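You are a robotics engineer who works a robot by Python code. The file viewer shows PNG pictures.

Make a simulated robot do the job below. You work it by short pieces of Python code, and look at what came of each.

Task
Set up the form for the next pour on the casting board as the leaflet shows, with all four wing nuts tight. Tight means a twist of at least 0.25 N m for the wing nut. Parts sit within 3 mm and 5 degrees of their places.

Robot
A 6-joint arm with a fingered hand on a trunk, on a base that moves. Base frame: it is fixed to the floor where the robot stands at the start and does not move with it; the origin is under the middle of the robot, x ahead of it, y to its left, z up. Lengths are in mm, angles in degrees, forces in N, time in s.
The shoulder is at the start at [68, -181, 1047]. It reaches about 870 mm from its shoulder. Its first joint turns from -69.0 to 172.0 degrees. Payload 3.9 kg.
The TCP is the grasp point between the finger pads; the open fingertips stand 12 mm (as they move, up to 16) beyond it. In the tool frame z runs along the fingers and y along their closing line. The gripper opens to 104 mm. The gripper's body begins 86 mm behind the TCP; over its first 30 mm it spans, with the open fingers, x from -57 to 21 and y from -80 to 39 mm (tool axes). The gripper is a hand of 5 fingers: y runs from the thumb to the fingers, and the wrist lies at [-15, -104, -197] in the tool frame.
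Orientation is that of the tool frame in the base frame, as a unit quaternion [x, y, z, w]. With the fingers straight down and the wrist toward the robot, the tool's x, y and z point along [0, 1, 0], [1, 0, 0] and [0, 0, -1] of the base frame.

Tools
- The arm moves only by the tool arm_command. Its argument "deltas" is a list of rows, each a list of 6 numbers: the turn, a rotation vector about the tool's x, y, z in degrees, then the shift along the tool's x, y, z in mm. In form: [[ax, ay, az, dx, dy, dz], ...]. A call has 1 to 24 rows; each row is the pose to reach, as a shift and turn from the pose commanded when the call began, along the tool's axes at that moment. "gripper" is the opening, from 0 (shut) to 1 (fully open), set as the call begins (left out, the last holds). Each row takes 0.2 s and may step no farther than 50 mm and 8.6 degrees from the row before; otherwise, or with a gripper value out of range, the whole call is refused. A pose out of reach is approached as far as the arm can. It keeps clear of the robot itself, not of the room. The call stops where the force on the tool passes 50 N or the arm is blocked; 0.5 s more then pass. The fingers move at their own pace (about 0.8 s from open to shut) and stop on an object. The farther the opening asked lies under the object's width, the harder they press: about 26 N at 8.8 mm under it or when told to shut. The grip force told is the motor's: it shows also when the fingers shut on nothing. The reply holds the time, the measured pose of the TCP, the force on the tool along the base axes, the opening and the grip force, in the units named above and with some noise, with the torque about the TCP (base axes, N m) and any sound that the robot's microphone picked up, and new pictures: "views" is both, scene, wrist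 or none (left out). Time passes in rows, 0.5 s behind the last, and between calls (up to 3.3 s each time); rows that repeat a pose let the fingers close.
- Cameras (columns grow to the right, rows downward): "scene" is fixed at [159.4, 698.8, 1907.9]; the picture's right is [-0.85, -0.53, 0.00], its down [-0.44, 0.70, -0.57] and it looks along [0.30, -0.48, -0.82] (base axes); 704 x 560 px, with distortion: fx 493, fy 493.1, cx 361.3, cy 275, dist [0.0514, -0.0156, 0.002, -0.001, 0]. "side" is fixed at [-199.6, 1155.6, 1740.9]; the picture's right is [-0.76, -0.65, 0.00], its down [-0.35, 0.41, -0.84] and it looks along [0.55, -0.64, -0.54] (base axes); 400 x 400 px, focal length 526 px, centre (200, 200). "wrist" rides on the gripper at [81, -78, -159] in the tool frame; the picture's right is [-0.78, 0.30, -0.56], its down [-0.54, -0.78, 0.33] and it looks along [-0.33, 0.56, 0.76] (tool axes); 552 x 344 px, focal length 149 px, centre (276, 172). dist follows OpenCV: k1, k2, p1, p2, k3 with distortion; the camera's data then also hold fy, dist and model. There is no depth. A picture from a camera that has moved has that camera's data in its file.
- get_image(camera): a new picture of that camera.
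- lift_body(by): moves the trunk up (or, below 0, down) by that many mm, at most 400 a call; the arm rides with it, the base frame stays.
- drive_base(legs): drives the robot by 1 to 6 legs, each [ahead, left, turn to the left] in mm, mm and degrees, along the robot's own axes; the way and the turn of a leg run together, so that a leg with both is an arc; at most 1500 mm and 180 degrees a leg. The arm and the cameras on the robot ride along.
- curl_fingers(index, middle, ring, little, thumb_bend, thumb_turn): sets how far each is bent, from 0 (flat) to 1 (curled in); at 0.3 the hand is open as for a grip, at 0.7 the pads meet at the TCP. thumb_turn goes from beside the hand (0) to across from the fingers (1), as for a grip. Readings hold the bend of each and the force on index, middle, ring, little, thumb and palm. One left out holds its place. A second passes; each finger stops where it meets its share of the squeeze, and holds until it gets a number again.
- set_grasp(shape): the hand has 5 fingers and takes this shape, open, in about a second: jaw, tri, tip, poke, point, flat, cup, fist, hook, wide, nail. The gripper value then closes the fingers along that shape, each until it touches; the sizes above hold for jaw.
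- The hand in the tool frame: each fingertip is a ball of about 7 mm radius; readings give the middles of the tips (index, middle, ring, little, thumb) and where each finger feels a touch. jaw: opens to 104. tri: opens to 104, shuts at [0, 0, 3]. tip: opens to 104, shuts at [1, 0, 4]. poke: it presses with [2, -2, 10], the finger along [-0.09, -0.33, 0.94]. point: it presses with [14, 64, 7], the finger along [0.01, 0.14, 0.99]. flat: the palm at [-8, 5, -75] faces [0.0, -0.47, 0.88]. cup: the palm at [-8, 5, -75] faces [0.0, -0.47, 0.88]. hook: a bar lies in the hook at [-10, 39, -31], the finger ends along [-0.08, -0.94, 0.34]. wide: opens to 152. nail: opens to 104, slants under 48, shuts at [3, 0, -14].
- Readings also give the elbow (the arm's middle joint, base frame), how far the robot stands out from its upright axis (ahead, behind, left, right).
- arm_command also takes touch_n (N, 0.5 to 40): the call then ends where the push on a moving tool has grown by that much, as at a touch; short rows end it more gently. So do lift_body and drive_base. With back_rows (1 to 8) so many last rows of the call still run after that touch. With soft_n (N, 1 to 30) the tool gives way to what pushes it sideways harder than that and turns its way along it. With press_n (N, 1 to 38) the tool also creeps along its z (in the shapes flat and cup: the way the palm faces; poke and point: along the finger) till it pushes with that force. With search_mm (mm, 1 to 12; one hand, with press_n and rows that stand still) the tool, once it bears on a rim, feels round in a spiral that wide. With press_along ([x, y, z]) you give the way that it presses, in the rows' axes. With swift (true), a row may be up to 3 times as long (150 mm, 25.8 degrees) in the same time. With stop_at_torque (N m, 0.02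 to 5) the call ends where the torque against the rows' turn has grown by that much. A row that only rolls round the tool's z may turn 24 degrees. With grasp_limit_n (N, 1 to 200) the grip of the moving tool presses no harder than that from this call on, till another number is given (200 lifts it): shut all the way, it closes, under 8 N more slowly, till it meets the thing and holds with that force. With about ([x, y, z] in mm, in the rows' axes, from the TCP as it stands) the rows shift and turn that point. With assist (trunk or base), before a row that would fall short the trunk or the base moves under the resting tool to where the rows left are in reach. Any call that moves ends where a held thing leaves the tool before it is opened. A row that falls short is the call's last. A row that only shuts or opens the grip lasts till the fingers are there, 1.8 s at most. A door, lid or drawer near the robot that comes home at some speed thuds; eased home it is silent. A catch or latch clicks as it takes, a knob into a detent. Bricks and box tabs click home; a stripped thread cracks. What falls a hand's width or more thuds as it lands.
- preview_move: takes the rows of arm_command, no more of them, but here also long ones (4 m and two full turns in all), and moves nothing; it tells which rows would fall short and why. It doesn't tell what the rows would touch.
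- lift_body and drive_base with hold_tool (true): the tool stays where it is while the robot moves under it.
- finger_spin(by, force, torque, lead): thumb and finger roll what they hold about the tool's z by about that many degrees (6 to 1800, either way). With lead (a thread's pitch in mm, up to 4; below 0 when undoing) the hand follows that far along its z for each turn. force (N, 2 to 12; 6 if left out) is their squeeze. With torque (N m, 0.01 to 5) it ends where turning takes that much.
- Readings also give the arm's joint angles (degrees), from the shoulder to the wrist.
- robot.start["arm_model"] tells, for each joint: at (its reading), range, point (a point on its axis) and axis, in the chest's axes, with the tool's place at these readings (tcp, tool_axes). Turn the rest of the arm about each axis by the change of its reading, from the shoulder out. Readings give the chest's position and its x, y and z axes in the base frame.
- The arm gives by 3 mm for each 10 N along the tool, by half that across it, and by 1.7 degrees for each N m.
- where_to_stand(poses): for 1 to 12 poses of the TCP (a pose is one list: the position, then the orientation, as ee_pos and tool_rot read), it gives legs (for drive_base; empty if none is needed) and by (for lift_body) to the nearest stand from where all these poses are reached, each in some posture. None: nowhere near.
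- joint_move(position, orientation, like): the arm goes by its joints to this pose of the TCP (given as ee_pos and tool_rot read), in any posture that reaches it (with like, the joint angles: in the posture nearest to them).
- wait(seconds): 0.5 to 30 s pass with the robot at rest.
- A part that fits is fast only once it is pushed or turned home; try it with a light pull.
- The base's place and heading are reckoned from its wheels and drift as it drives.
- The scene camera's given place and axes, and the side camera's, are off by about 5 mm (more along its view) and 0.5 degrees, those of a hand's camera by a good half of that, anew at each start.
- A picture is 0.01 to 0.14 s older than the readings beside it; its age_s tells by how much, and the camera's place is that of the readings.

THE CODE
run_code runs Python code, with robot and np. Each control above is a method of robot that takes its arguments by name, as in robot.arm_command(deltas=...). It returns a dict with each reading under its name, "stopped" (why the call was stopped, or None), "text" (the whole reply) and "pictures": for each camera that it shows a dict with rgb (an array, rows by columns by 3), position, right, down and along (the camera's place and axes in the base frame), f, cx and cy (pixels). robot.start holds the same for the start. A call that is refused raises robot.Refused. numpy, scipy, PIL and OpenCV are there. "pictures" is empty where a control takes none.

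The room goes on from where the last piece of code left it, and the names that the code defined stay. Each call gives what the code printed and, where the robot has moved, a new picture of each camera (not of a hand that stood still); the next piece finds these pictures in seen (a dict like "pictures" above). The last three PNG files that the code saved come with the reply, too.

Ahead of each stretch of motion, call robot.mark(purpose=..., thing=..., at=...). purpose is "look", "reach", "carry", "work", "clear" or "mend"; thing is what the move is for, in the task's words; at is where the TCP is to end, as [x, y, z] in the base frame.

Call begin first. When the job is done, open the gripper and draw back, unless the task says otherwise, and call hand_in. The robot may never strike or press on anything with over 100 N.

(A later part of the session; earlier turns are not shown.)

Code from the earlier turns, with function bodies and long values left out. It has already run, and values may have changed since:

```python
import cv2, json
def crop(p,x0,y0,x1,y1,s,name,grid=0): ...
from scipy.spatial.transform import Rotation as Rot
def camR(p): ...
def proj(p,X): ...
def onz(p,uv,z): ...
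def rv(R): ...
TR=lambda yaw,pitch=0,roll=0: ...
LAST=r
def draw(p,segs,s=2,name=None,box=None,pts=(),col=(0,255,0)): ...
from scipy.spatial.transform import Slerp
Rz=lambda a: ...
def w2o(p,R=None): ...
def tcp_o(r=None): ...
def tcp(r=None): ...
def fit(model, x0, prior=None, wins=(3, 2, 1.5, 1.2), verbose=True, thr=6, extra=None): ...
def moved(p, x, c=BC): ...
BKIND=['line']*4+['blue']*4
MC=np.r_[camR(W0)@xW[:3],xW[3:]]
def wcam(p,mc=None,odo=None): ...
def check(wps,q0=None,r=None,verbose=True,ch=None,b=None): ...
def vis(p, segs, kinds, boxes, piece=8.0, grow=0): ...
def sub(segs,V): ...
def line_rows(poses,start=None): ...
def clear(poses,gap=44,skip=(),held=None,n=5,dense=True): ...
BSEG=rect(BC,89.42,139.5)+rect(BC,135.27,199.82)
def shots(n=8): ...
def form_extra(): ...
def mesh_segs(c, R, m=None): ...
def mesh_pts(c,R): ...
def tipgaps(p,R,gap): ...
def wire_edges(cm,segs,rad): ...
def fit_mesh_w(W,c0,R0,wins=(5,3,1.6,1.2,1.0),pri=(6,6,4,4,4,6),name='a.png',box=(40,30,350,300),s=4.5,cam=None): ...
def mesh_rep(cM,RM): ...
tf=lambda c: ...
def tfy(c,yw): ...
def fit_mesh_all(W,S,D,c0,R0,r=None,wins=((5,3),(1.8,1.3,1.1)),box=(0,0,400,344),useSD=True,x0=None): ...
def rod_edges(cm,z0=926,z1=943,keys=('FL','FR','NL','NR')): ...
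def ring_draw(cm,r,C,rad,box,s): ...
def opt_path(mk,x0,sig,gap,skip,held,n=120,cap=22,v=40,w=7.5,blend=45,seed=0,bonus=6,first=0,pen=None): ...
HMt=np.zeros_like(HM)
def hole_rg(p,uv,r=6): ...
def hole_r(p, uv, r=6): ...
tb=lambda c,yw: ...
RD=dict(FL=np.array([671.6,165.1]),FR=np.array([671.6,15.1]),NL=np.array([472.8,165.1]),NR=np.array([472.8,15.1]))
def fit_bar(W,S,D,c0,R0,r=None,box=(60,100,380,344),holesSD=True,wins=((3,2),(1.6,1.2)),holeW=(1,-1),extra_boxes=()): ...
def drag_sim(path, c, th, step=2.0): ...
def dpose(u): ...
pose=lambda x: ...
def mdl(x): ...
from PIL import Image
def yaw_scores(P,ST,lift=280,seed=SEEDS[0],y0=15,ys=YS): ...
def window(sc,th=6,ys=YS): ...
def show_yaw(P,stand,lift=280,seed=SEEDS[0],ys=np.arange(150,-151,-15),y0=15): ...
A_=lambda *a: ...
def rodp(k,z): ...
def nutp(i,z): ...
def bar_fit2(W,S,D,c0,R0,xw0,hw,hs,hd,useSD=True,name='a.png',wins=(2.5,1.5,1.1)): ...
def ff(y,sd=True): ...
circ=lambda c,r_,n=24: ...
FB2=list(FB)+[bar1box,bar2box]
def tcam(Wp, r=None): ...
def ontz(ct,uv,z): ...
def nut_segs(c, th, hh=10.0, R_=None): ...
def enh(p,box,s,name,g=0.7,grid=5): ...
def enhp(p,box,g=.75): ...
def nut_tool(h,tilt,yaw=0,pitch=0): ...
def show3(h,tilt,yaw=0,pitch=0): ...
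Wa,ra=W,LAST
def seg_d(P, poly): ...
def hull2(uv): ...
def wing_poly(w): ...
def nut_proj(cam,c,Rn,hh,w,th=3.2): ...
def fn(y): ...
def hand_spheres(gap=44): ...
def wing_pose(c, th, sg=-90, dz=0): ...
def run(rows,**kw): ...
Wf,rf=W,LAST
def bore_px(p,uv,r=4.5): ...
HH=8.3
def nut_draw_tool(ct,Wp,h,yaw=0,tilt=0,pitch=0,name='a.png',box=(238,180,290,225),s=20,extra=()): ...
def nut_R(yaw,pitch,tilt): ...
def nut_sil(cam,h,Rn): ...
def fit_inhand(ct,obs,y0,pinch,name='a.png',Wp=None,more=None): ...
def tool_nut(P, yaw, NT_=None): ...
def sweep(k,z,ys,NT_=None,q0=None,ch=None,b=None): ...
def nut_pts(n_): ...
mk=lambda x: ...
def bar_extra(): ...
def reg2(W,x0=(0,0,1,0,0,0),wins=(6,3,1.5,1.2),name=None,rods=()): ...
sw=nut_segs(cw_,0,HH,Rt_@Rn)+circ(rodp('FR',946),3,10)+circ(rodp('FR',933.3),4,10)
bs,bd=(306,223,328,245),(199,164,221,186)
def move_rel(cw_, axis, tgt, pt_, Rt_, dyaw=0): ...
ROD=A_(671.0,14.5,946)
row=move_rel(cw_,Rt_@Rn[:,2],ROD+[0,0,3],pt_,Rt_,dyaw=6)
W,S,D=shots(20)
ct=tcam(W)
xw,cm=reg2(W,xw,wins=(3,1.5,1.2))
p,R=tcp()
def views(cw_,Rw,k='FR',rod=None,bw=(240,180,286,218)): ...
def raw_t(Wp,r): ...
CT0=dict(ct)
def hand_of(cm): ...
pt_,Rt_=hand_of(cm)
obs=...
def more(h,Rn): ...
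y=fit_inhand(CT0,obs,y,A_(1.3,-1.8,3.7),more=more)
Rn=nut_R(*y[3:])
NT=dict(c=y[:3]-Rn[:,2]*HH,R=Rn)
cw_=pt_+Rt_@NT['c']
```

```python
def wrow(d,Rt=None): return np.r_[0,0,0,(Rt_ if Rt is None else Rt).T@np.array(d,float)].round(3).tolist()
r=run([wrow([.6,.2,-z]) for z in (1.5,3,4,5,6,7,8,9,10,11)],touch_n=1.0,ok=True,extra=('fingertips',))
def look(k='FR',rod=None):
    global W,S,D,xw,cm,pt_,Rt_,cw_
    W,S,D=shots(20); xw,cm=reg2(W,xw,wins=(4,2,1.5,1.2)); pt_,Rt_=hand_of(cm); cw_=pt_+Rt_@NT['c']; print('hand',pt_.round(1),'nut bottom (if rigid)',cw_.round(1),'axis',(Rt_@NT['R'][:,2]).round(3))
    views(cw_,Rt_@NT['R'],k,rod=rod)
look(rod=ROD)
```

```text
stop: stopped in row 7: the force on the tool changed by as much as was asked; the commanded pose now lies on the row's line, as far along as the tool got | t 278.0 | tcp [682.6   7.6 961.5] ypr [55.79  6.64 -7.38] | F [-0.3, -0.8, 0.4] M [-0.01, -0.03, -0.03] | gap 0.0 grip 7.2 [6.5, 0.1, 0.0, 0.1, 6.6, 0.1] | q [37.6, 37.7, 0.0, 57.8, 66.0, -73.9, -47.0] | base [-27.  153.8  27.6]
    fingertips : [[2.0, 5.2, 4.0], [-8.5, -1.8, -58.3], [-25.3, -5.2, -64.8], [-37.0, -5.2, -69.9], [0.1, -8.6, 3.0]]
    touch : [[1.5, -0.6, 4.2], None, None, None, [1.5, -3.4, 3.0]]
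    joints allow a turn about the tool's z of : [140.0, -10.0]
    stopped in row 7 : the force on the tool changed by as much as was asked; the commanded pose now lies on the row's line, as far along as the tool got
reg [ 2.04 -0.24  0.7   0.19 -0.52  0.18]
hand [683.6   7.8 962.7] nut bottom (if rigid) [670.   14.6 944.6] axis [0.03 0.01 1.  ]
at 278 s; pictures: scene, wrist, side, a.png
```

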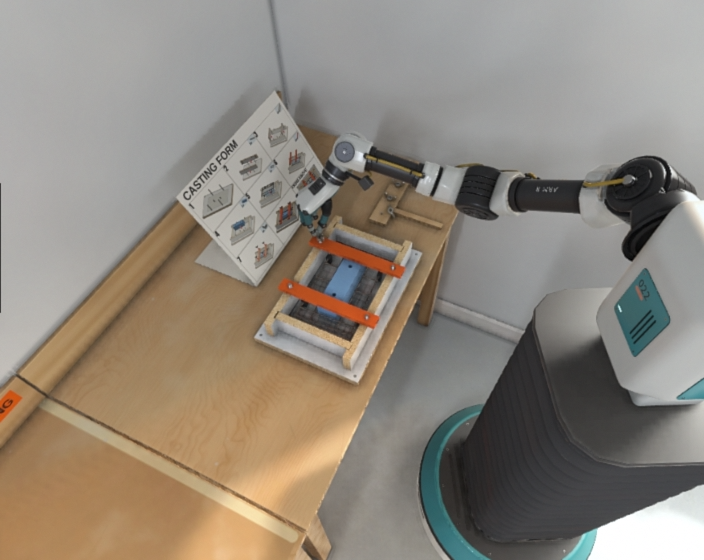

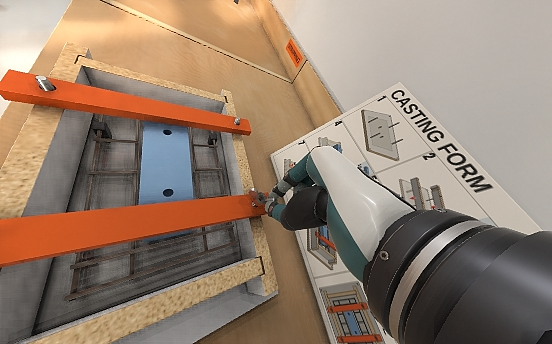

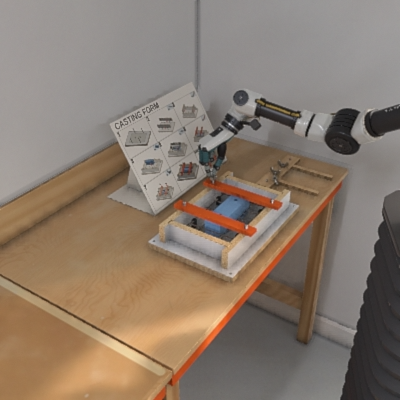

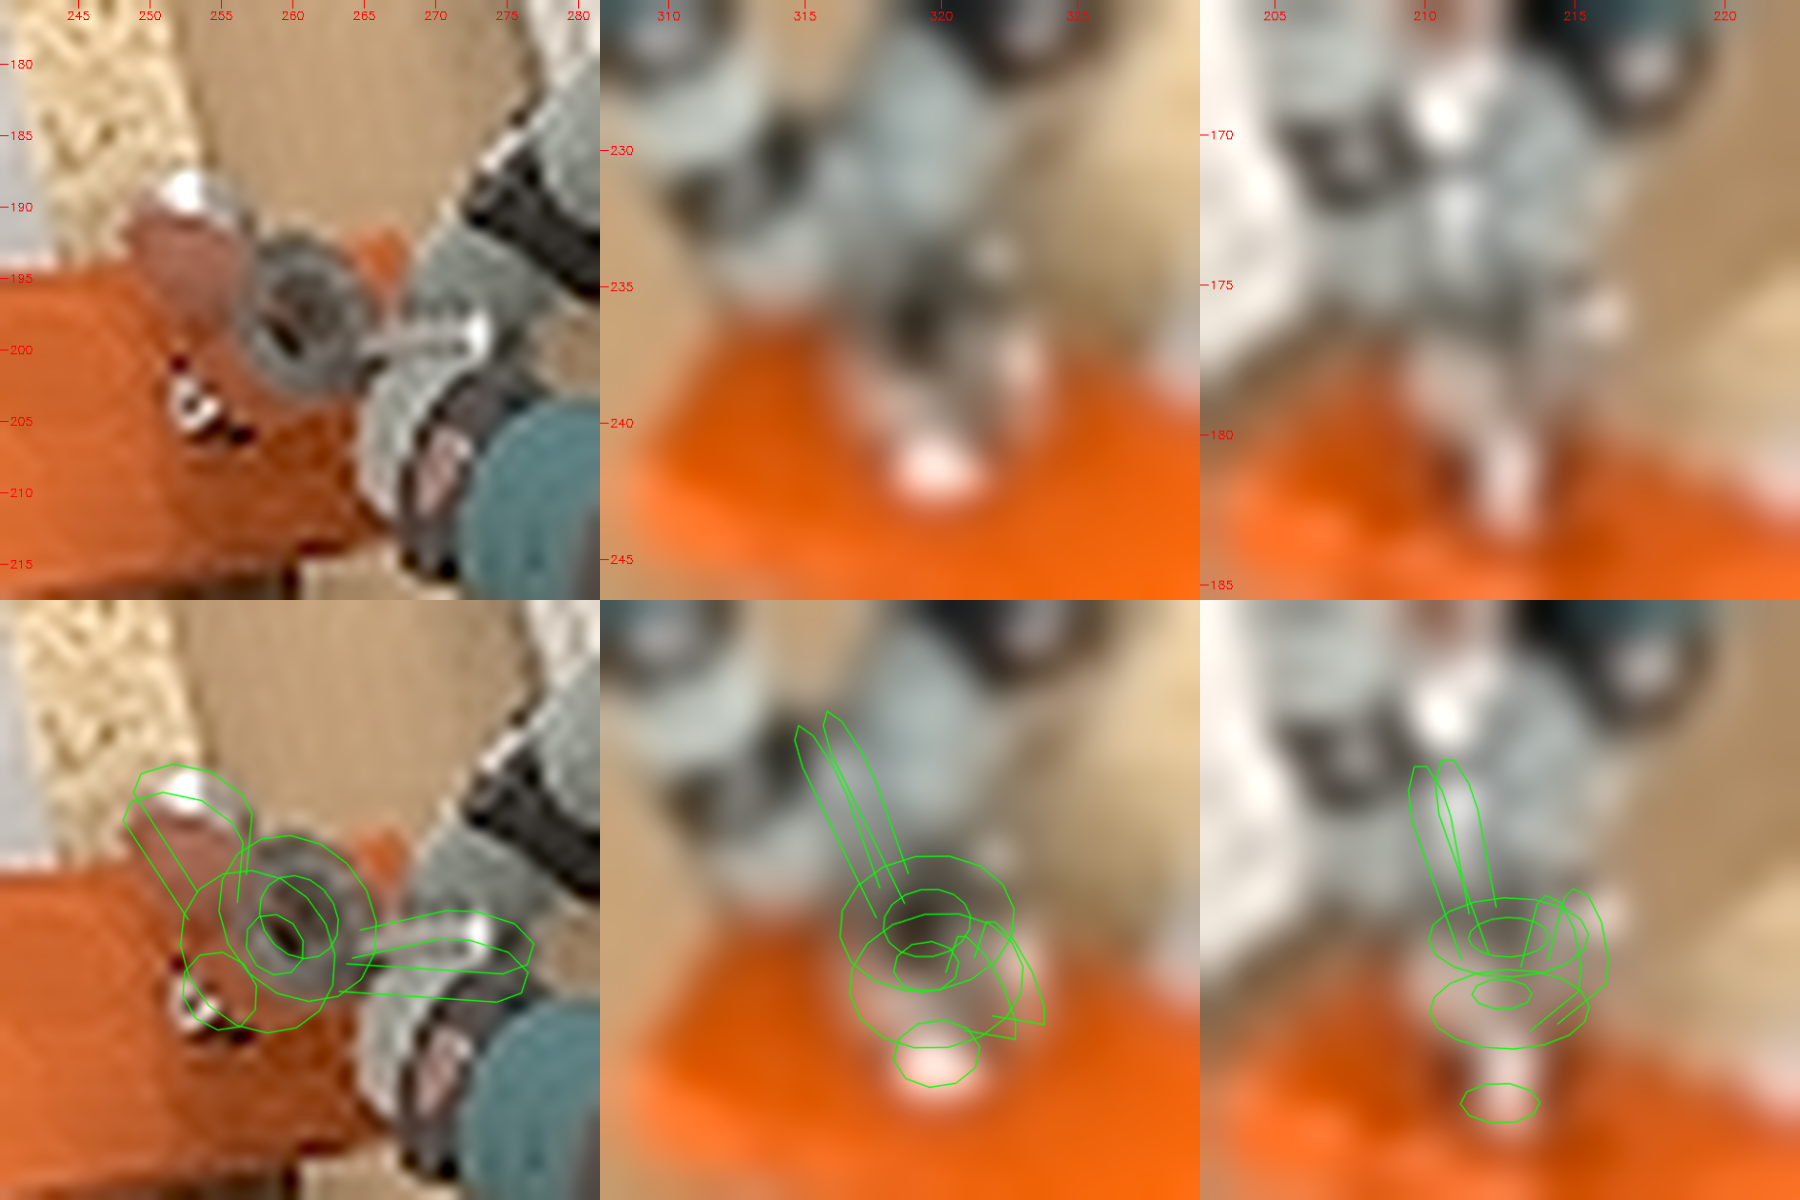

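```python
def turn_rows(ax,angs,dz,P=None,Rr=None):
    P=pt_ if P is None else P; Rr=Rt_ if Rr is None else Rr; c=A_(ax[0],ax[1],0)
    poses=[(c+Rz(-a_)@(P-c)-[0,0,z],Rz(-a_)@Rr) for a_,z in zip(angs,dz)]
    return line_rows(poses,(P,Rr)),poses
robot.mark(purpose='work',thing='wing nut 4 on the far right rod',at=w2o(rodp('FR',950)).tolist())
angs=np.r_[0,4,np.arange(12,70,8.),68,68]; dz=np.r_[.7,1.1,1.1+angs[2:]/360*1.5]
rows,poses=turn_rows((670.5,14.55),angs,dz); check([tcp()]+poses)
r=run(rows,touch_n=6,ok=True,extra=('fingertips',))
look(rod=ROD)
```

```text
check: joint margin 41, self 98 mm, room 89 mm, |q6| 58 end q [ 18.  25.  86.   1. -66.  42.]
stop: None | t 280.8 | tcp [667.3  -0.  959.8] ypr [-11.9    5.77  -7.48] | F [0.1, -0.2, -1.2] M [0.04, 0.0, 0.01] | gap 0.0 grip 7.0 [6.5, 0.0, 0.0, 0.0, 6.4, 0.0] | q [18.1, 25.2, 0.0, 86.8, 0.6, -66.9, 42.1] | base [-27.  153.8  27.6]
    mean force : [0.12, -0.29, -0.08]
    fingertips : [[2.0, 5.2, 4.0], [-8.5, -1.8, -58.3], [-25.3, -5.2, -64.8], [-37.0, -5.2, -69.9], [0.1, -8.6, 3.0]]
    touch : [[1.9, -0.3, 4.2], None, None, None, [0.7, -2.1, 2.7]]
    joints allow a turn about the tool's z of : [100.0, -110.0]
reg [ 2.81 -0.06 -1.23  0.41  0.31  0.32]
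hand [670.8  -0.7 959.9] nut bottom (if rigid) [671.7  14.5 941.8] axis [ 0.03 -0.02  1.  ]
at 281 s; pictures: scene, wrist, side, a.png
```

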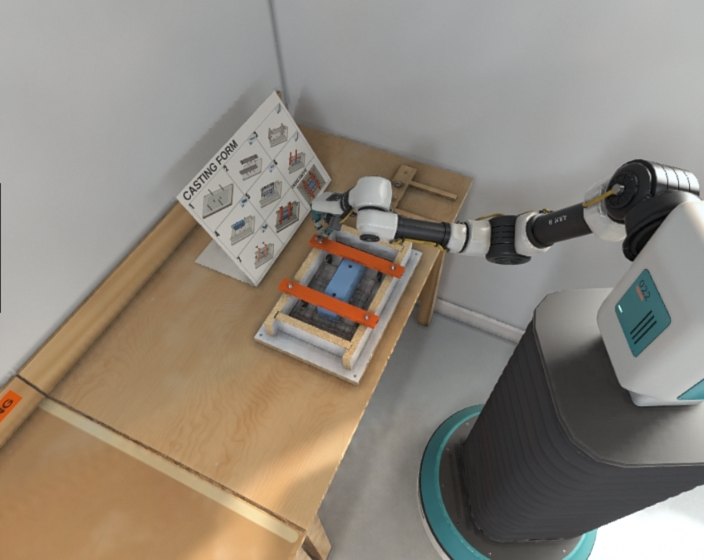

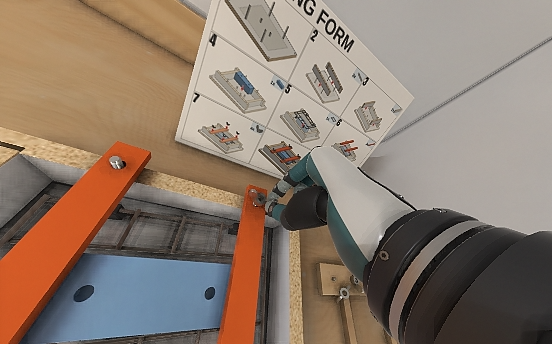

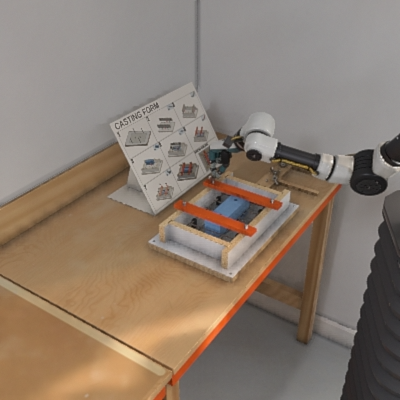

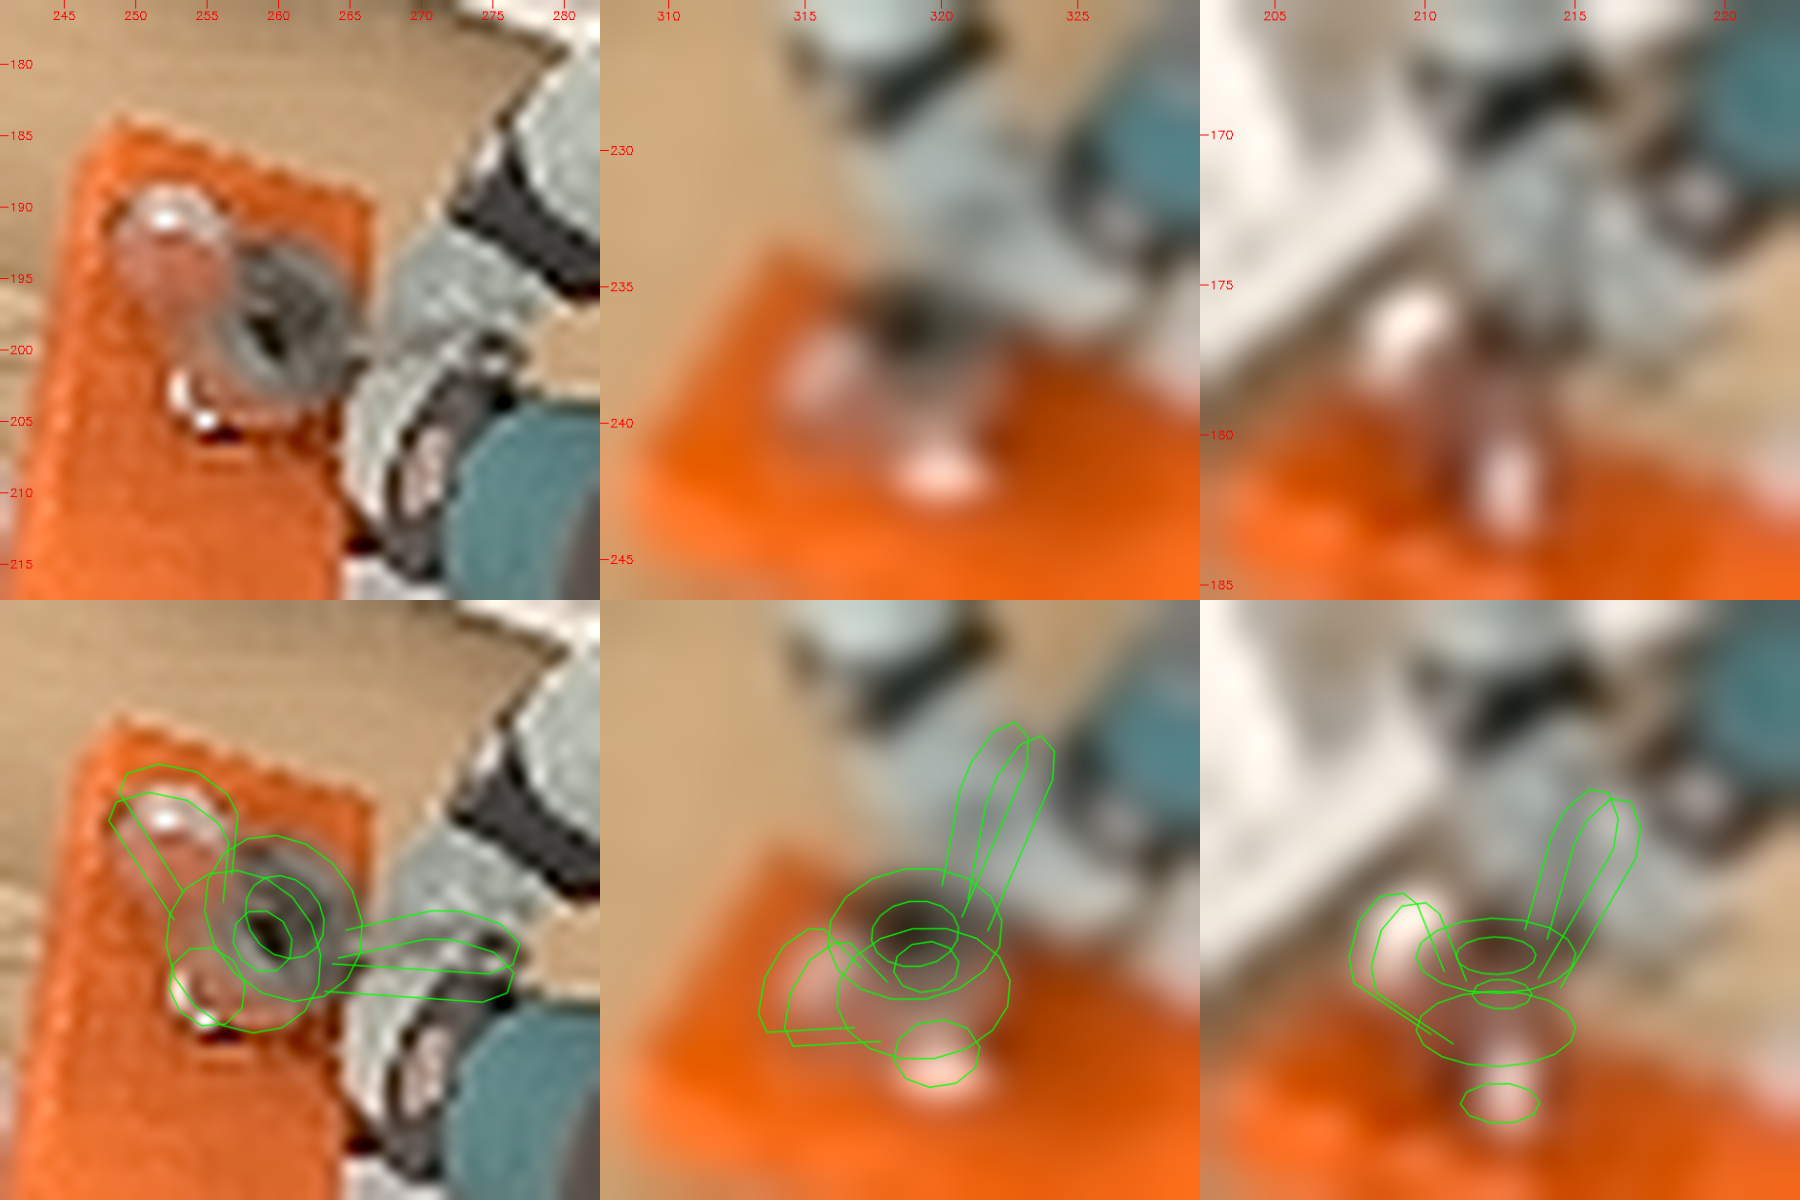

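```python
angs=np.r_[4,np.arange(12,61,8.),64,64,64]; dz=np.r_[.8,.8+angs[1:]/360*2]
rows,poses=turn_rows((671.4,14.5),angs,dz); check([tcp()]+poses)
r=run(rows,touch_n=6,ok=True,extra=('fingertips',))
look(rod=ROD)
```

```text
check: joint margin 22, self 64 mm, room 77 mm, |q6| 66 end q [ 39.   9.  54. -37. -93.  97.]
stop: None | t 283.2 | tcp [654.1   9.5 958.2] ypr [-75.9    6.    -7.31] | F [0.3, -0.1, 0.1] M [0.01, -0.01, 0.01] | gap 0.0 grip 7.1 [6.1, 0.0, 0.1, 0.0, 6.4, 0.1] | q [38.5, 9.1, 0.0, 55.8, -37.9, -94.7, 97.1] | base [-27.  153.8  27.6]
    mean force : [0.26, -0.45, -0.28]
    fingertips : [[1.2, 5.2, 4.6], [-8.5, -1.8, -58.3], [-25.3, -5.2, -64.8], [-37.0, -5.2, -69.9], [0.6, -7.5, 3.1]]
    touch : [[1.7, 1.3, 3.7], None, None, None, [1.1, -3.1, 2.1]]
    joints allow a turn about the tool's z of : [40.0, -190.0]
reg [ 2.87 -0.25  1.69 -0.24 -0.11  0.05]
hand [657.5   7.8 961.7] nut bottom (if rigid) [671.5  13.5 943.6] axis [-0.01 -0.03  1.  ]
at 283 s; pictures: scene, wrist, side, a.png
```

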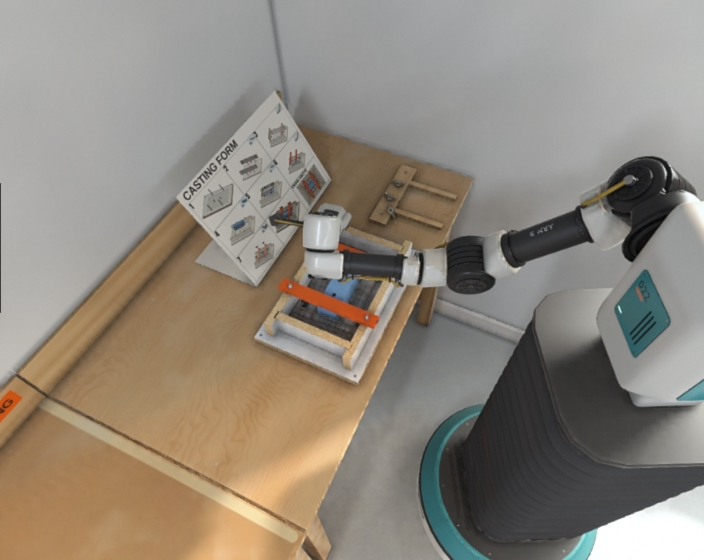

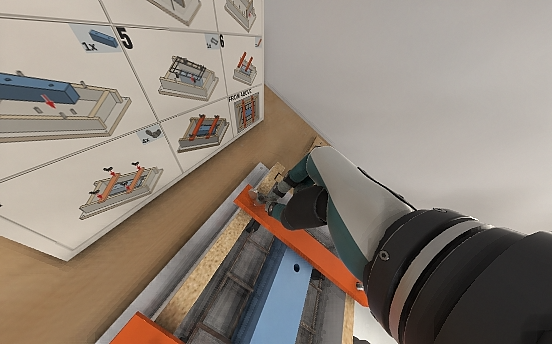

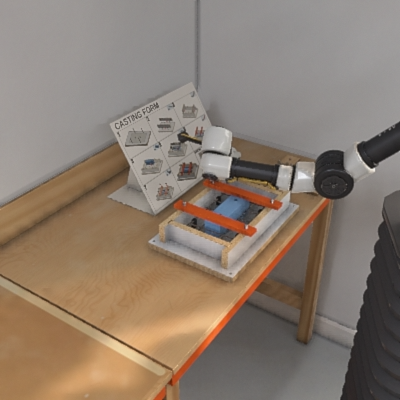

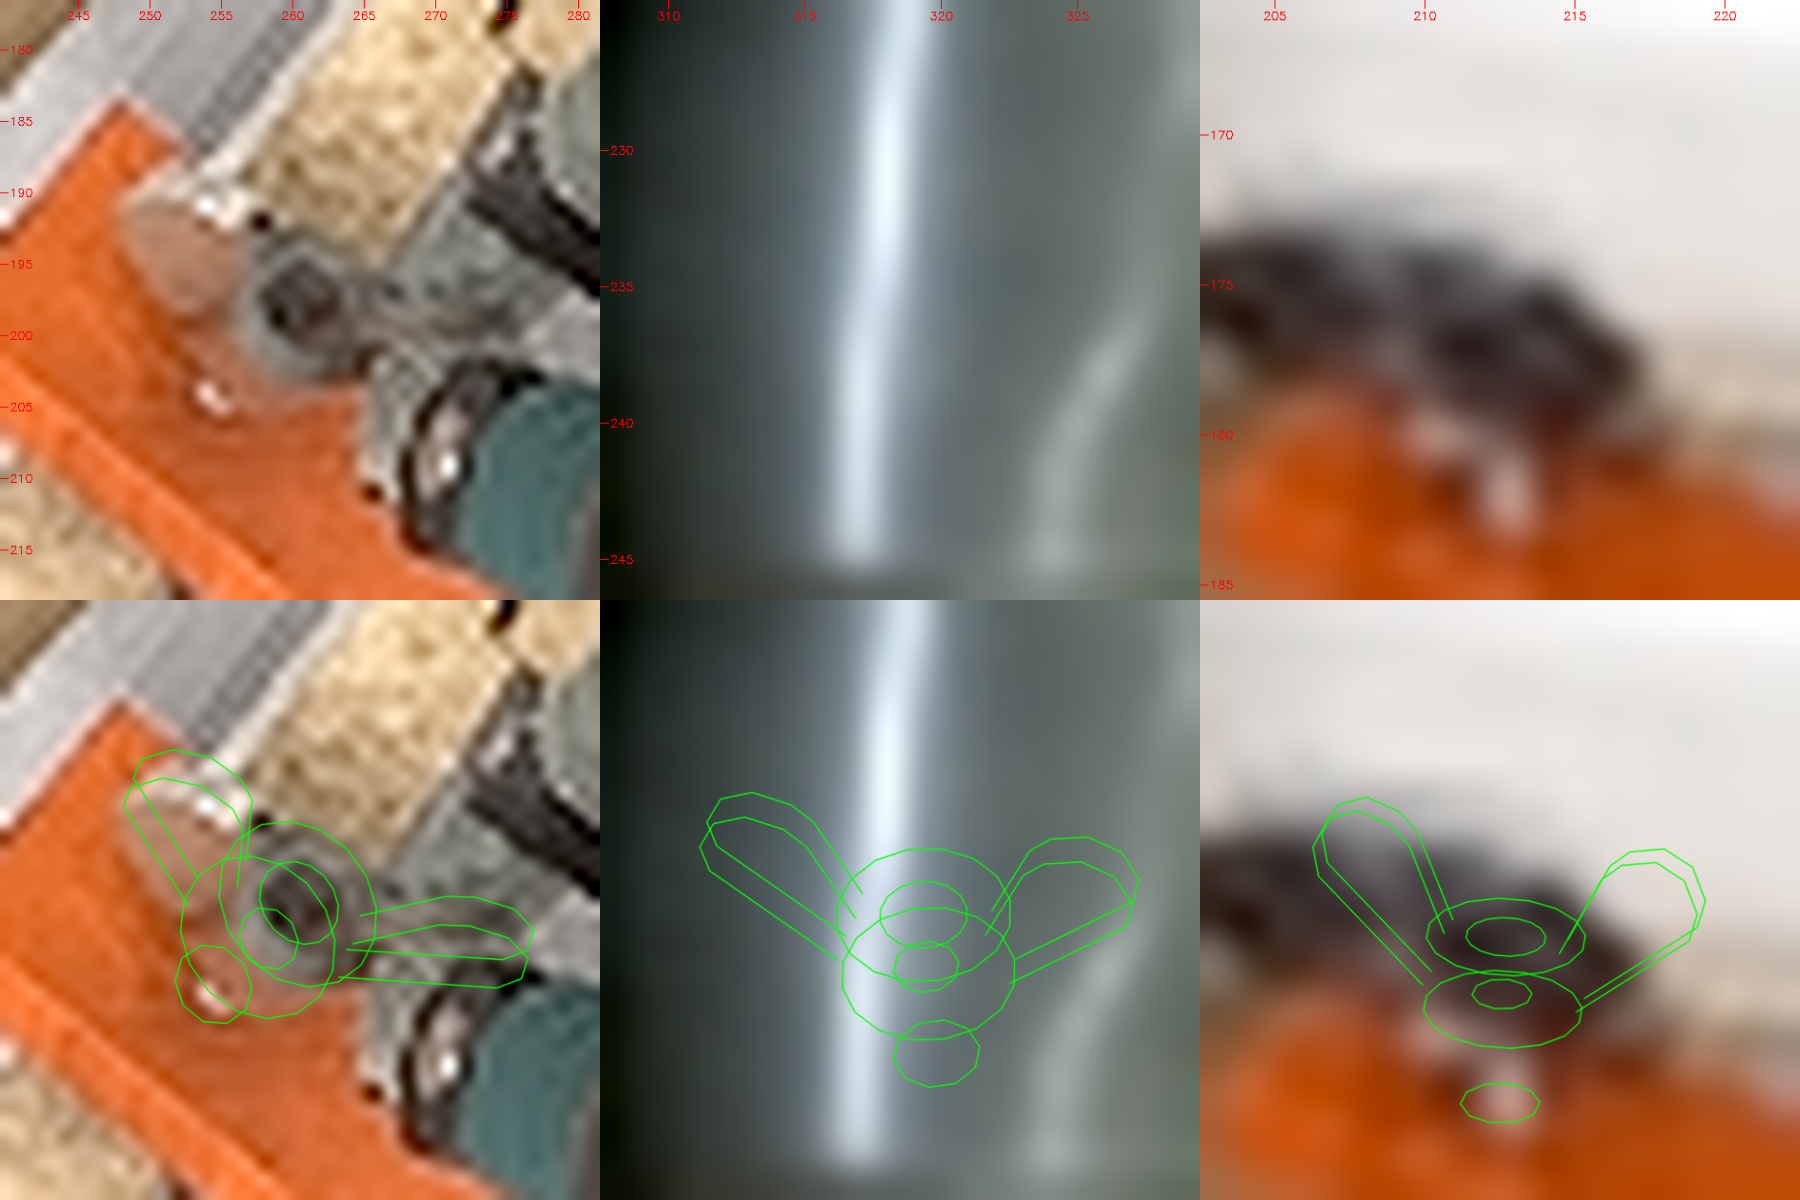

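```python
r=run([wrow([0,0,2.2])]*4,extra=('fingertips',))
look(rod=ROD)
```

```text
stop: None | t 284.1 | tcp [652.7  10.9 961.2] ypr [-75.78   6.    -7.31] | F [-0.2, -0.1, 0.2] M [-0.03, 0.02, -0.03] | gap 0.0 grip 6.9 [6.1, 0.1, 0.0, 0.0, 6.3, 0.1] | q [38.6, 9.1, 0.0, 56.1, -37.9, -94.9, 96.7] | base [-27.  153.8  27.6]
    mean force : [0.07, 0.15, -0.58]
    fingertips : [[1.2, 5.2, 4.6], [-8.5, -1.8, -58.3], [-25.3, -5.2, -64.8], [-37.0, -5.2, -69.9], [0.6, -7.5, 3.1]]
    touch : [[1.0, 0.5, 3.3], None, None, None, [1.2, -3.4, 2.8]]
    joints allow a turn about the tool's z of : [40.0, -190.0]
reg [ 3.63 -0.66  2.08 -0.19 -0.14  0.02]
hand [657.6   7.6 964.2] nut bottom (if rigid) [671.7  13.3 946. ] axis [-0.01 -0.03  1.  ]
at 284 s; pictures: scene, wrist, side, a.png
```

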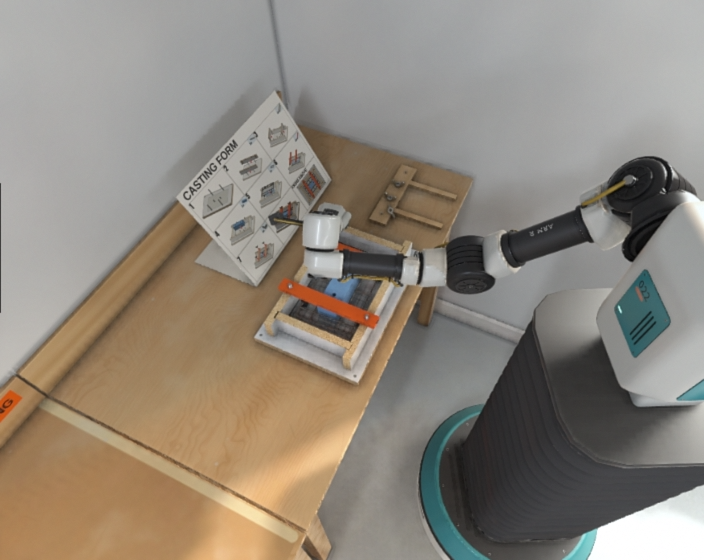

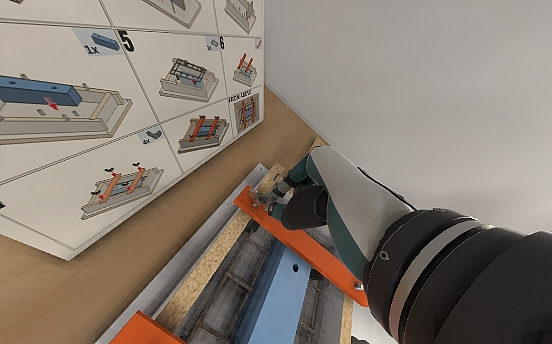

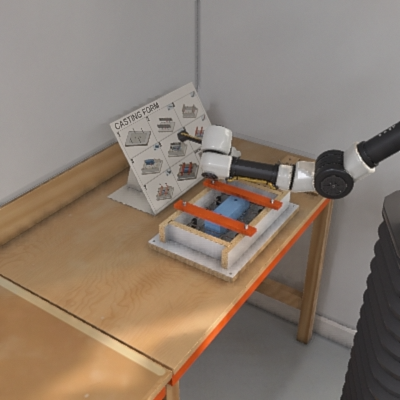

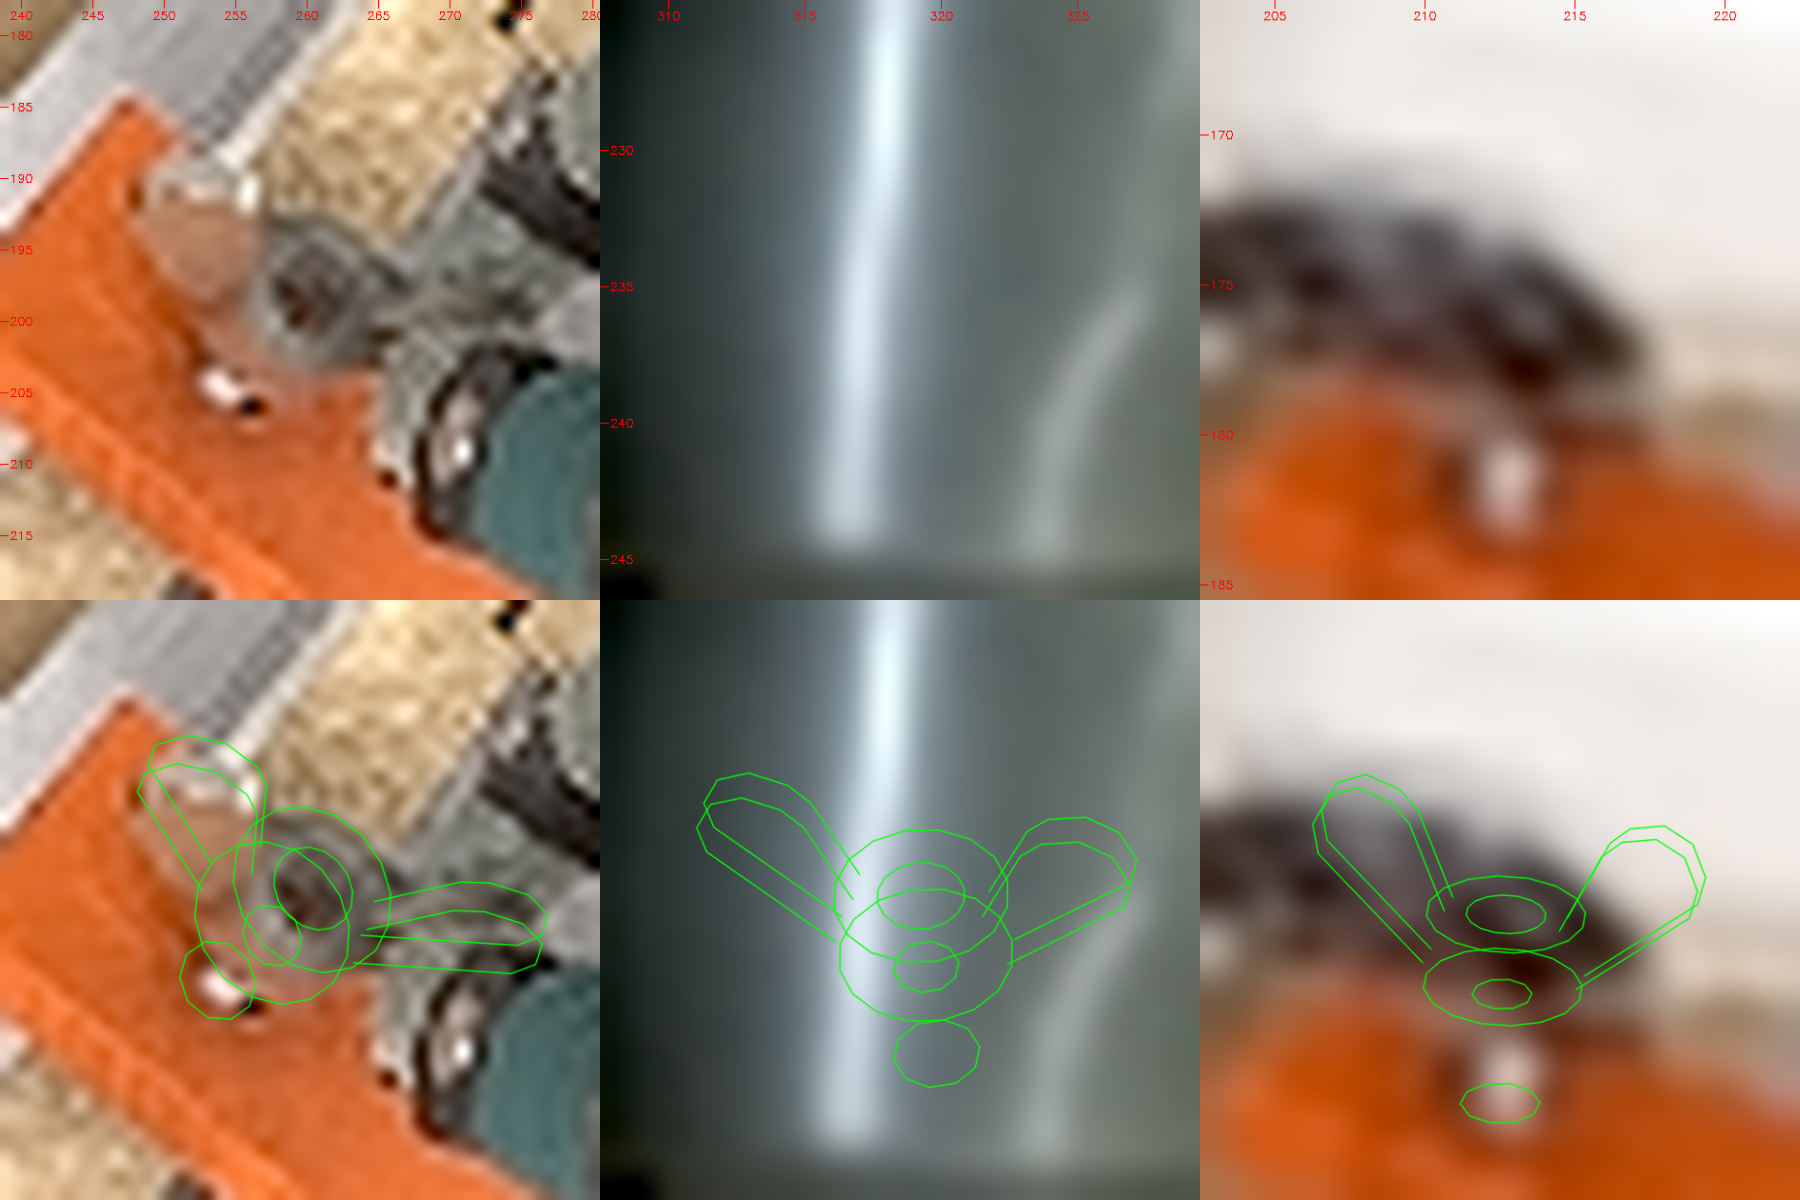

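```python
r=run([wrow([-.2,.6,-z]) for z in (2,4,5.5,7,8,9,10,11,12)],touch_n=1.5,ok=True,extra=('fingertips',))
look(rod=ROD)
```

```text
stop: stopped in row 4: the force on the tool changed by as much as was asked; the commanded pose now lies on the row's line, as far along as the tool got | t 285.4 | tcp [652.6   9.8 957.7] ypr [-75.78   6.    -7.31] | F [0.8, 1.0, -0.4] M [0.02, -0.03, -0.04] | gap 0.0 grip 7.1 [6.6, 0.0, 0.0, 0.1, 6.4, 0.0] | q [38.5, 9.0, 0.0, 55.5, -37.9, -94.4, 97.2] | base [-27.  153.8  27.6]
    fingertips : [[0.7, 6.1, 4.9], [-8.5, -1.8, -58.3], [-25.3, -5.2, -64.8], [-37.0, -5.2, -69.9], [1.7, -8.2, 3.1]]
    touch : [[0.4, 1.5, 4.6], None, None, None, [0.7, -2.8, 3.5]]
    joints allow a turn about the tool's z of : [30.0, -190.0]
    stopped in row 4 : the force on the tool changed by as much as was asked; the commanded pose now lies on the row's line, as far along as the tool got
reg [ 4.09 -0.62  2.43 -0.22 -0.22  0.05]
hand [657.7   9.7 960.2] nut bottom (if rigid) [671.7  15.3 942. ] axis [-0.01 -0.03  1.  ]
at 285 s; pictures: scene, wrist, side, a.png
```

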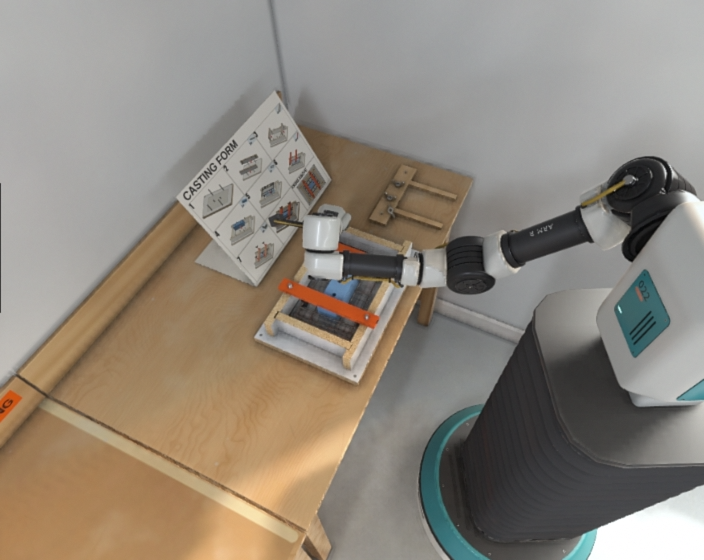

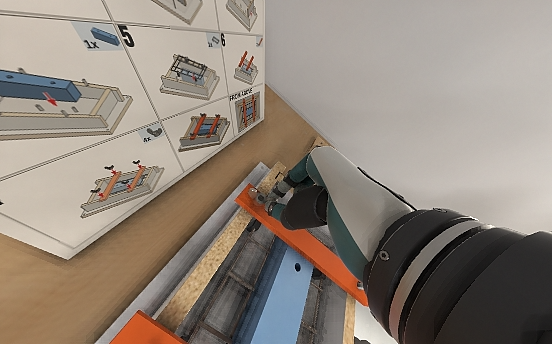

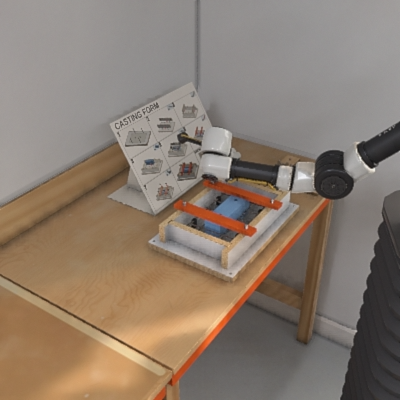

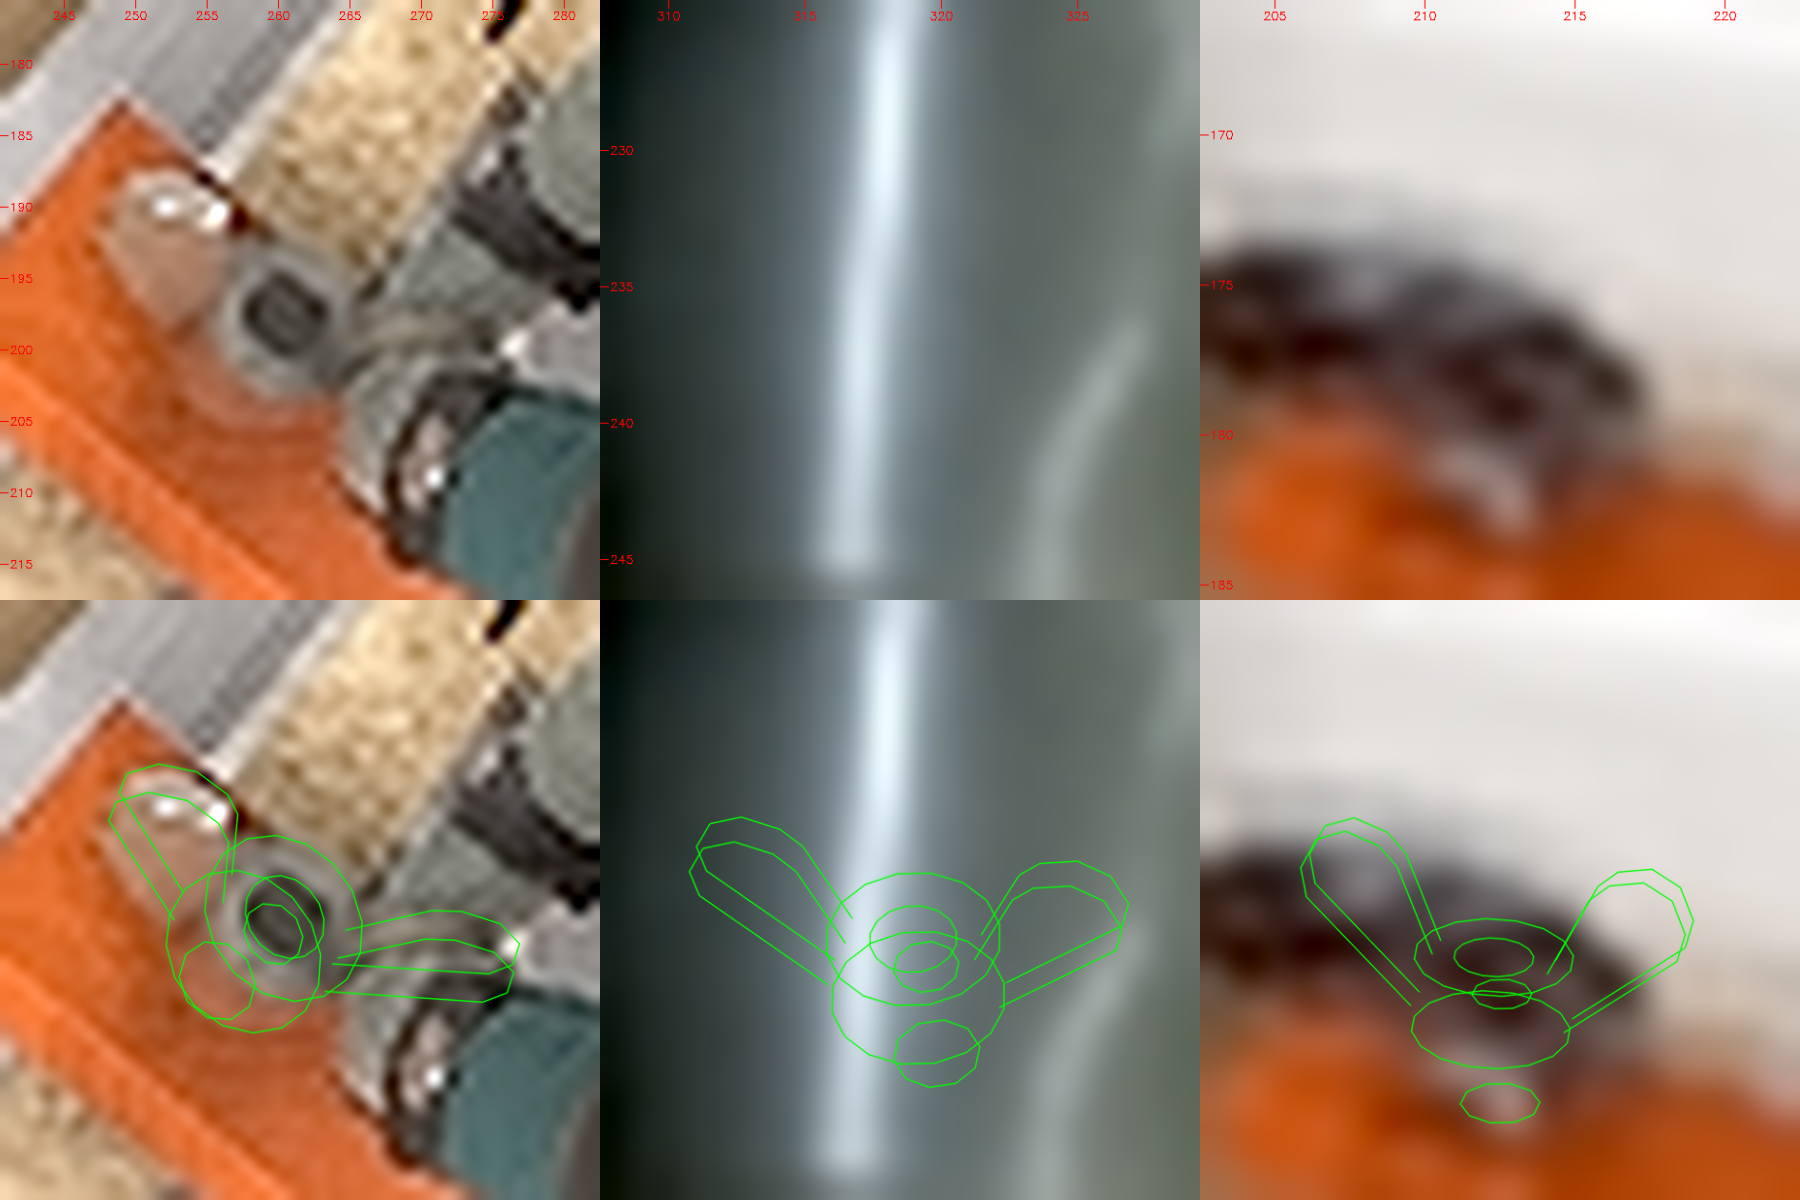

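```python
IT=lambda gap: A_(.3,gap/2+7.,3.8)
def stir_poses(ax,phis,rhos,zs,Rs,it):
    return [(A_(ax[0]+r_*np.cos(np.radians(f)),ax[1]+r_*np.sin(np.radians(f)),z)-R_@it,R_) for f,r_,z,R_ in zip(phis,rhos,zs,Rs)]
AX=A_(671.5,14.8); wdir=-(Rt_@NT['R'][:,0]); fw=np.degrees(np.arctan2(wdir[1],wdir[0])); it=IT(46)
i0=pt_+Rt_@it; f0=np.degrees(np.arctan2(i0[1]-AX[1],i0[0]-AX[0])); f0=fw+(f0-fw)%360; r0=np.hypot(*(i0[:2]-AX)); zi=(pt_+Rt_@[1,5,4.2])[2]
print(fw,f0,r0,i0,zi)
phis=np.r_[f0-6,fw+48,fw+25,fw-np.arange(0,451,30.)]; n=len(phis)
rhos=np.r_[(r0+17)/2+2,19,17,np.full(n-3,16.8)]; zs=np.r_[(i0[2]+zi)/2,zi,zi-np.linspace(0,1.5,n-2)]
sl=Slerp([0,1],Rot.from_matrix([Rt_,TR(-5)])); Rs=[sl(min(1,(k+1)/11)).as_matrix() for k in range(n)]
poses=[(pt_,Rt_)]*2+stir_poses(AX,phis,rhos,zs,Rs,it); poses+=[poses[-1]]
rows=line_rows(poses,(pt_,Rt_)); print(len(rows)); check([tcp()]+poses); clear(poses,46,('rodFR',))
th=np.array([p_+R_@[0,-30.5,3] for p_,R_ in poses]); print(np.hypot(*(th[:,:2]-AX).T).round())
r=run(rows,gripper=0.45,touch_n=4,ok=True,extra=('fingertips',))
```

```text
-163.95389640601607 -100.07454552467378 34.91823676406275 [665.39 -19.58 960.48] 956.7950941346317
22
  check: joint margin 21, self 44 mm, room 79 mm, |q6| 75 end q [ 21.  21.  88.   2. -78.  31.]
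  clear: [('bar2', 14, [0, -30, 3]), ('wF', 24, [0, -30, 3]), ('blue', 26, [0, -30, 3]), ('eR', 42, [0, 30, 4]), ('mesh', 44, [0, -30, 3])]
[31. 31. 41. 51. 60. 69. 75. 77. 74. 66. 55. 46. 44. 49. 57. 65. 72. 76. 77. 74. 68. 68.]
stop: stopped in row 10: the force on the tool changed by as much as was asked; the commanded pose now lies on the row's line, as far along as the tool got | t 289.5 | tcp [631.   43.5 955. ] ypr [-39.23   1.47  -4.22] | F [0.5, 1.0, -1.2] M [-0.01, -0.03, -0.05] | gap 44.9 grip 0.0 [0.1, 0.0, 0.0, 0.0, 0.0, 0.1] | q [25.4, 9.4, 0.0, 79.9, -27.5, -85.0, 62.1] | base [-27.  153.9  27.6]
    fingertips : [[0.6, 27.9, 4.6], [-9.4, -3.4, -46.5], [-25.5, -7.1, -54.6], [-35.9, -8.3, -61.6], [-1.0, -30.2, 2.8]]
    joints allow a turn about the tool's z of : [80.0, -160.0]
    stopped in row 10 : the force on the tool changed by as much as was asked; the commanded pose now lies on the row's line, as far along as the tool got
at 290 s; pictures: scene, wrist, side
```

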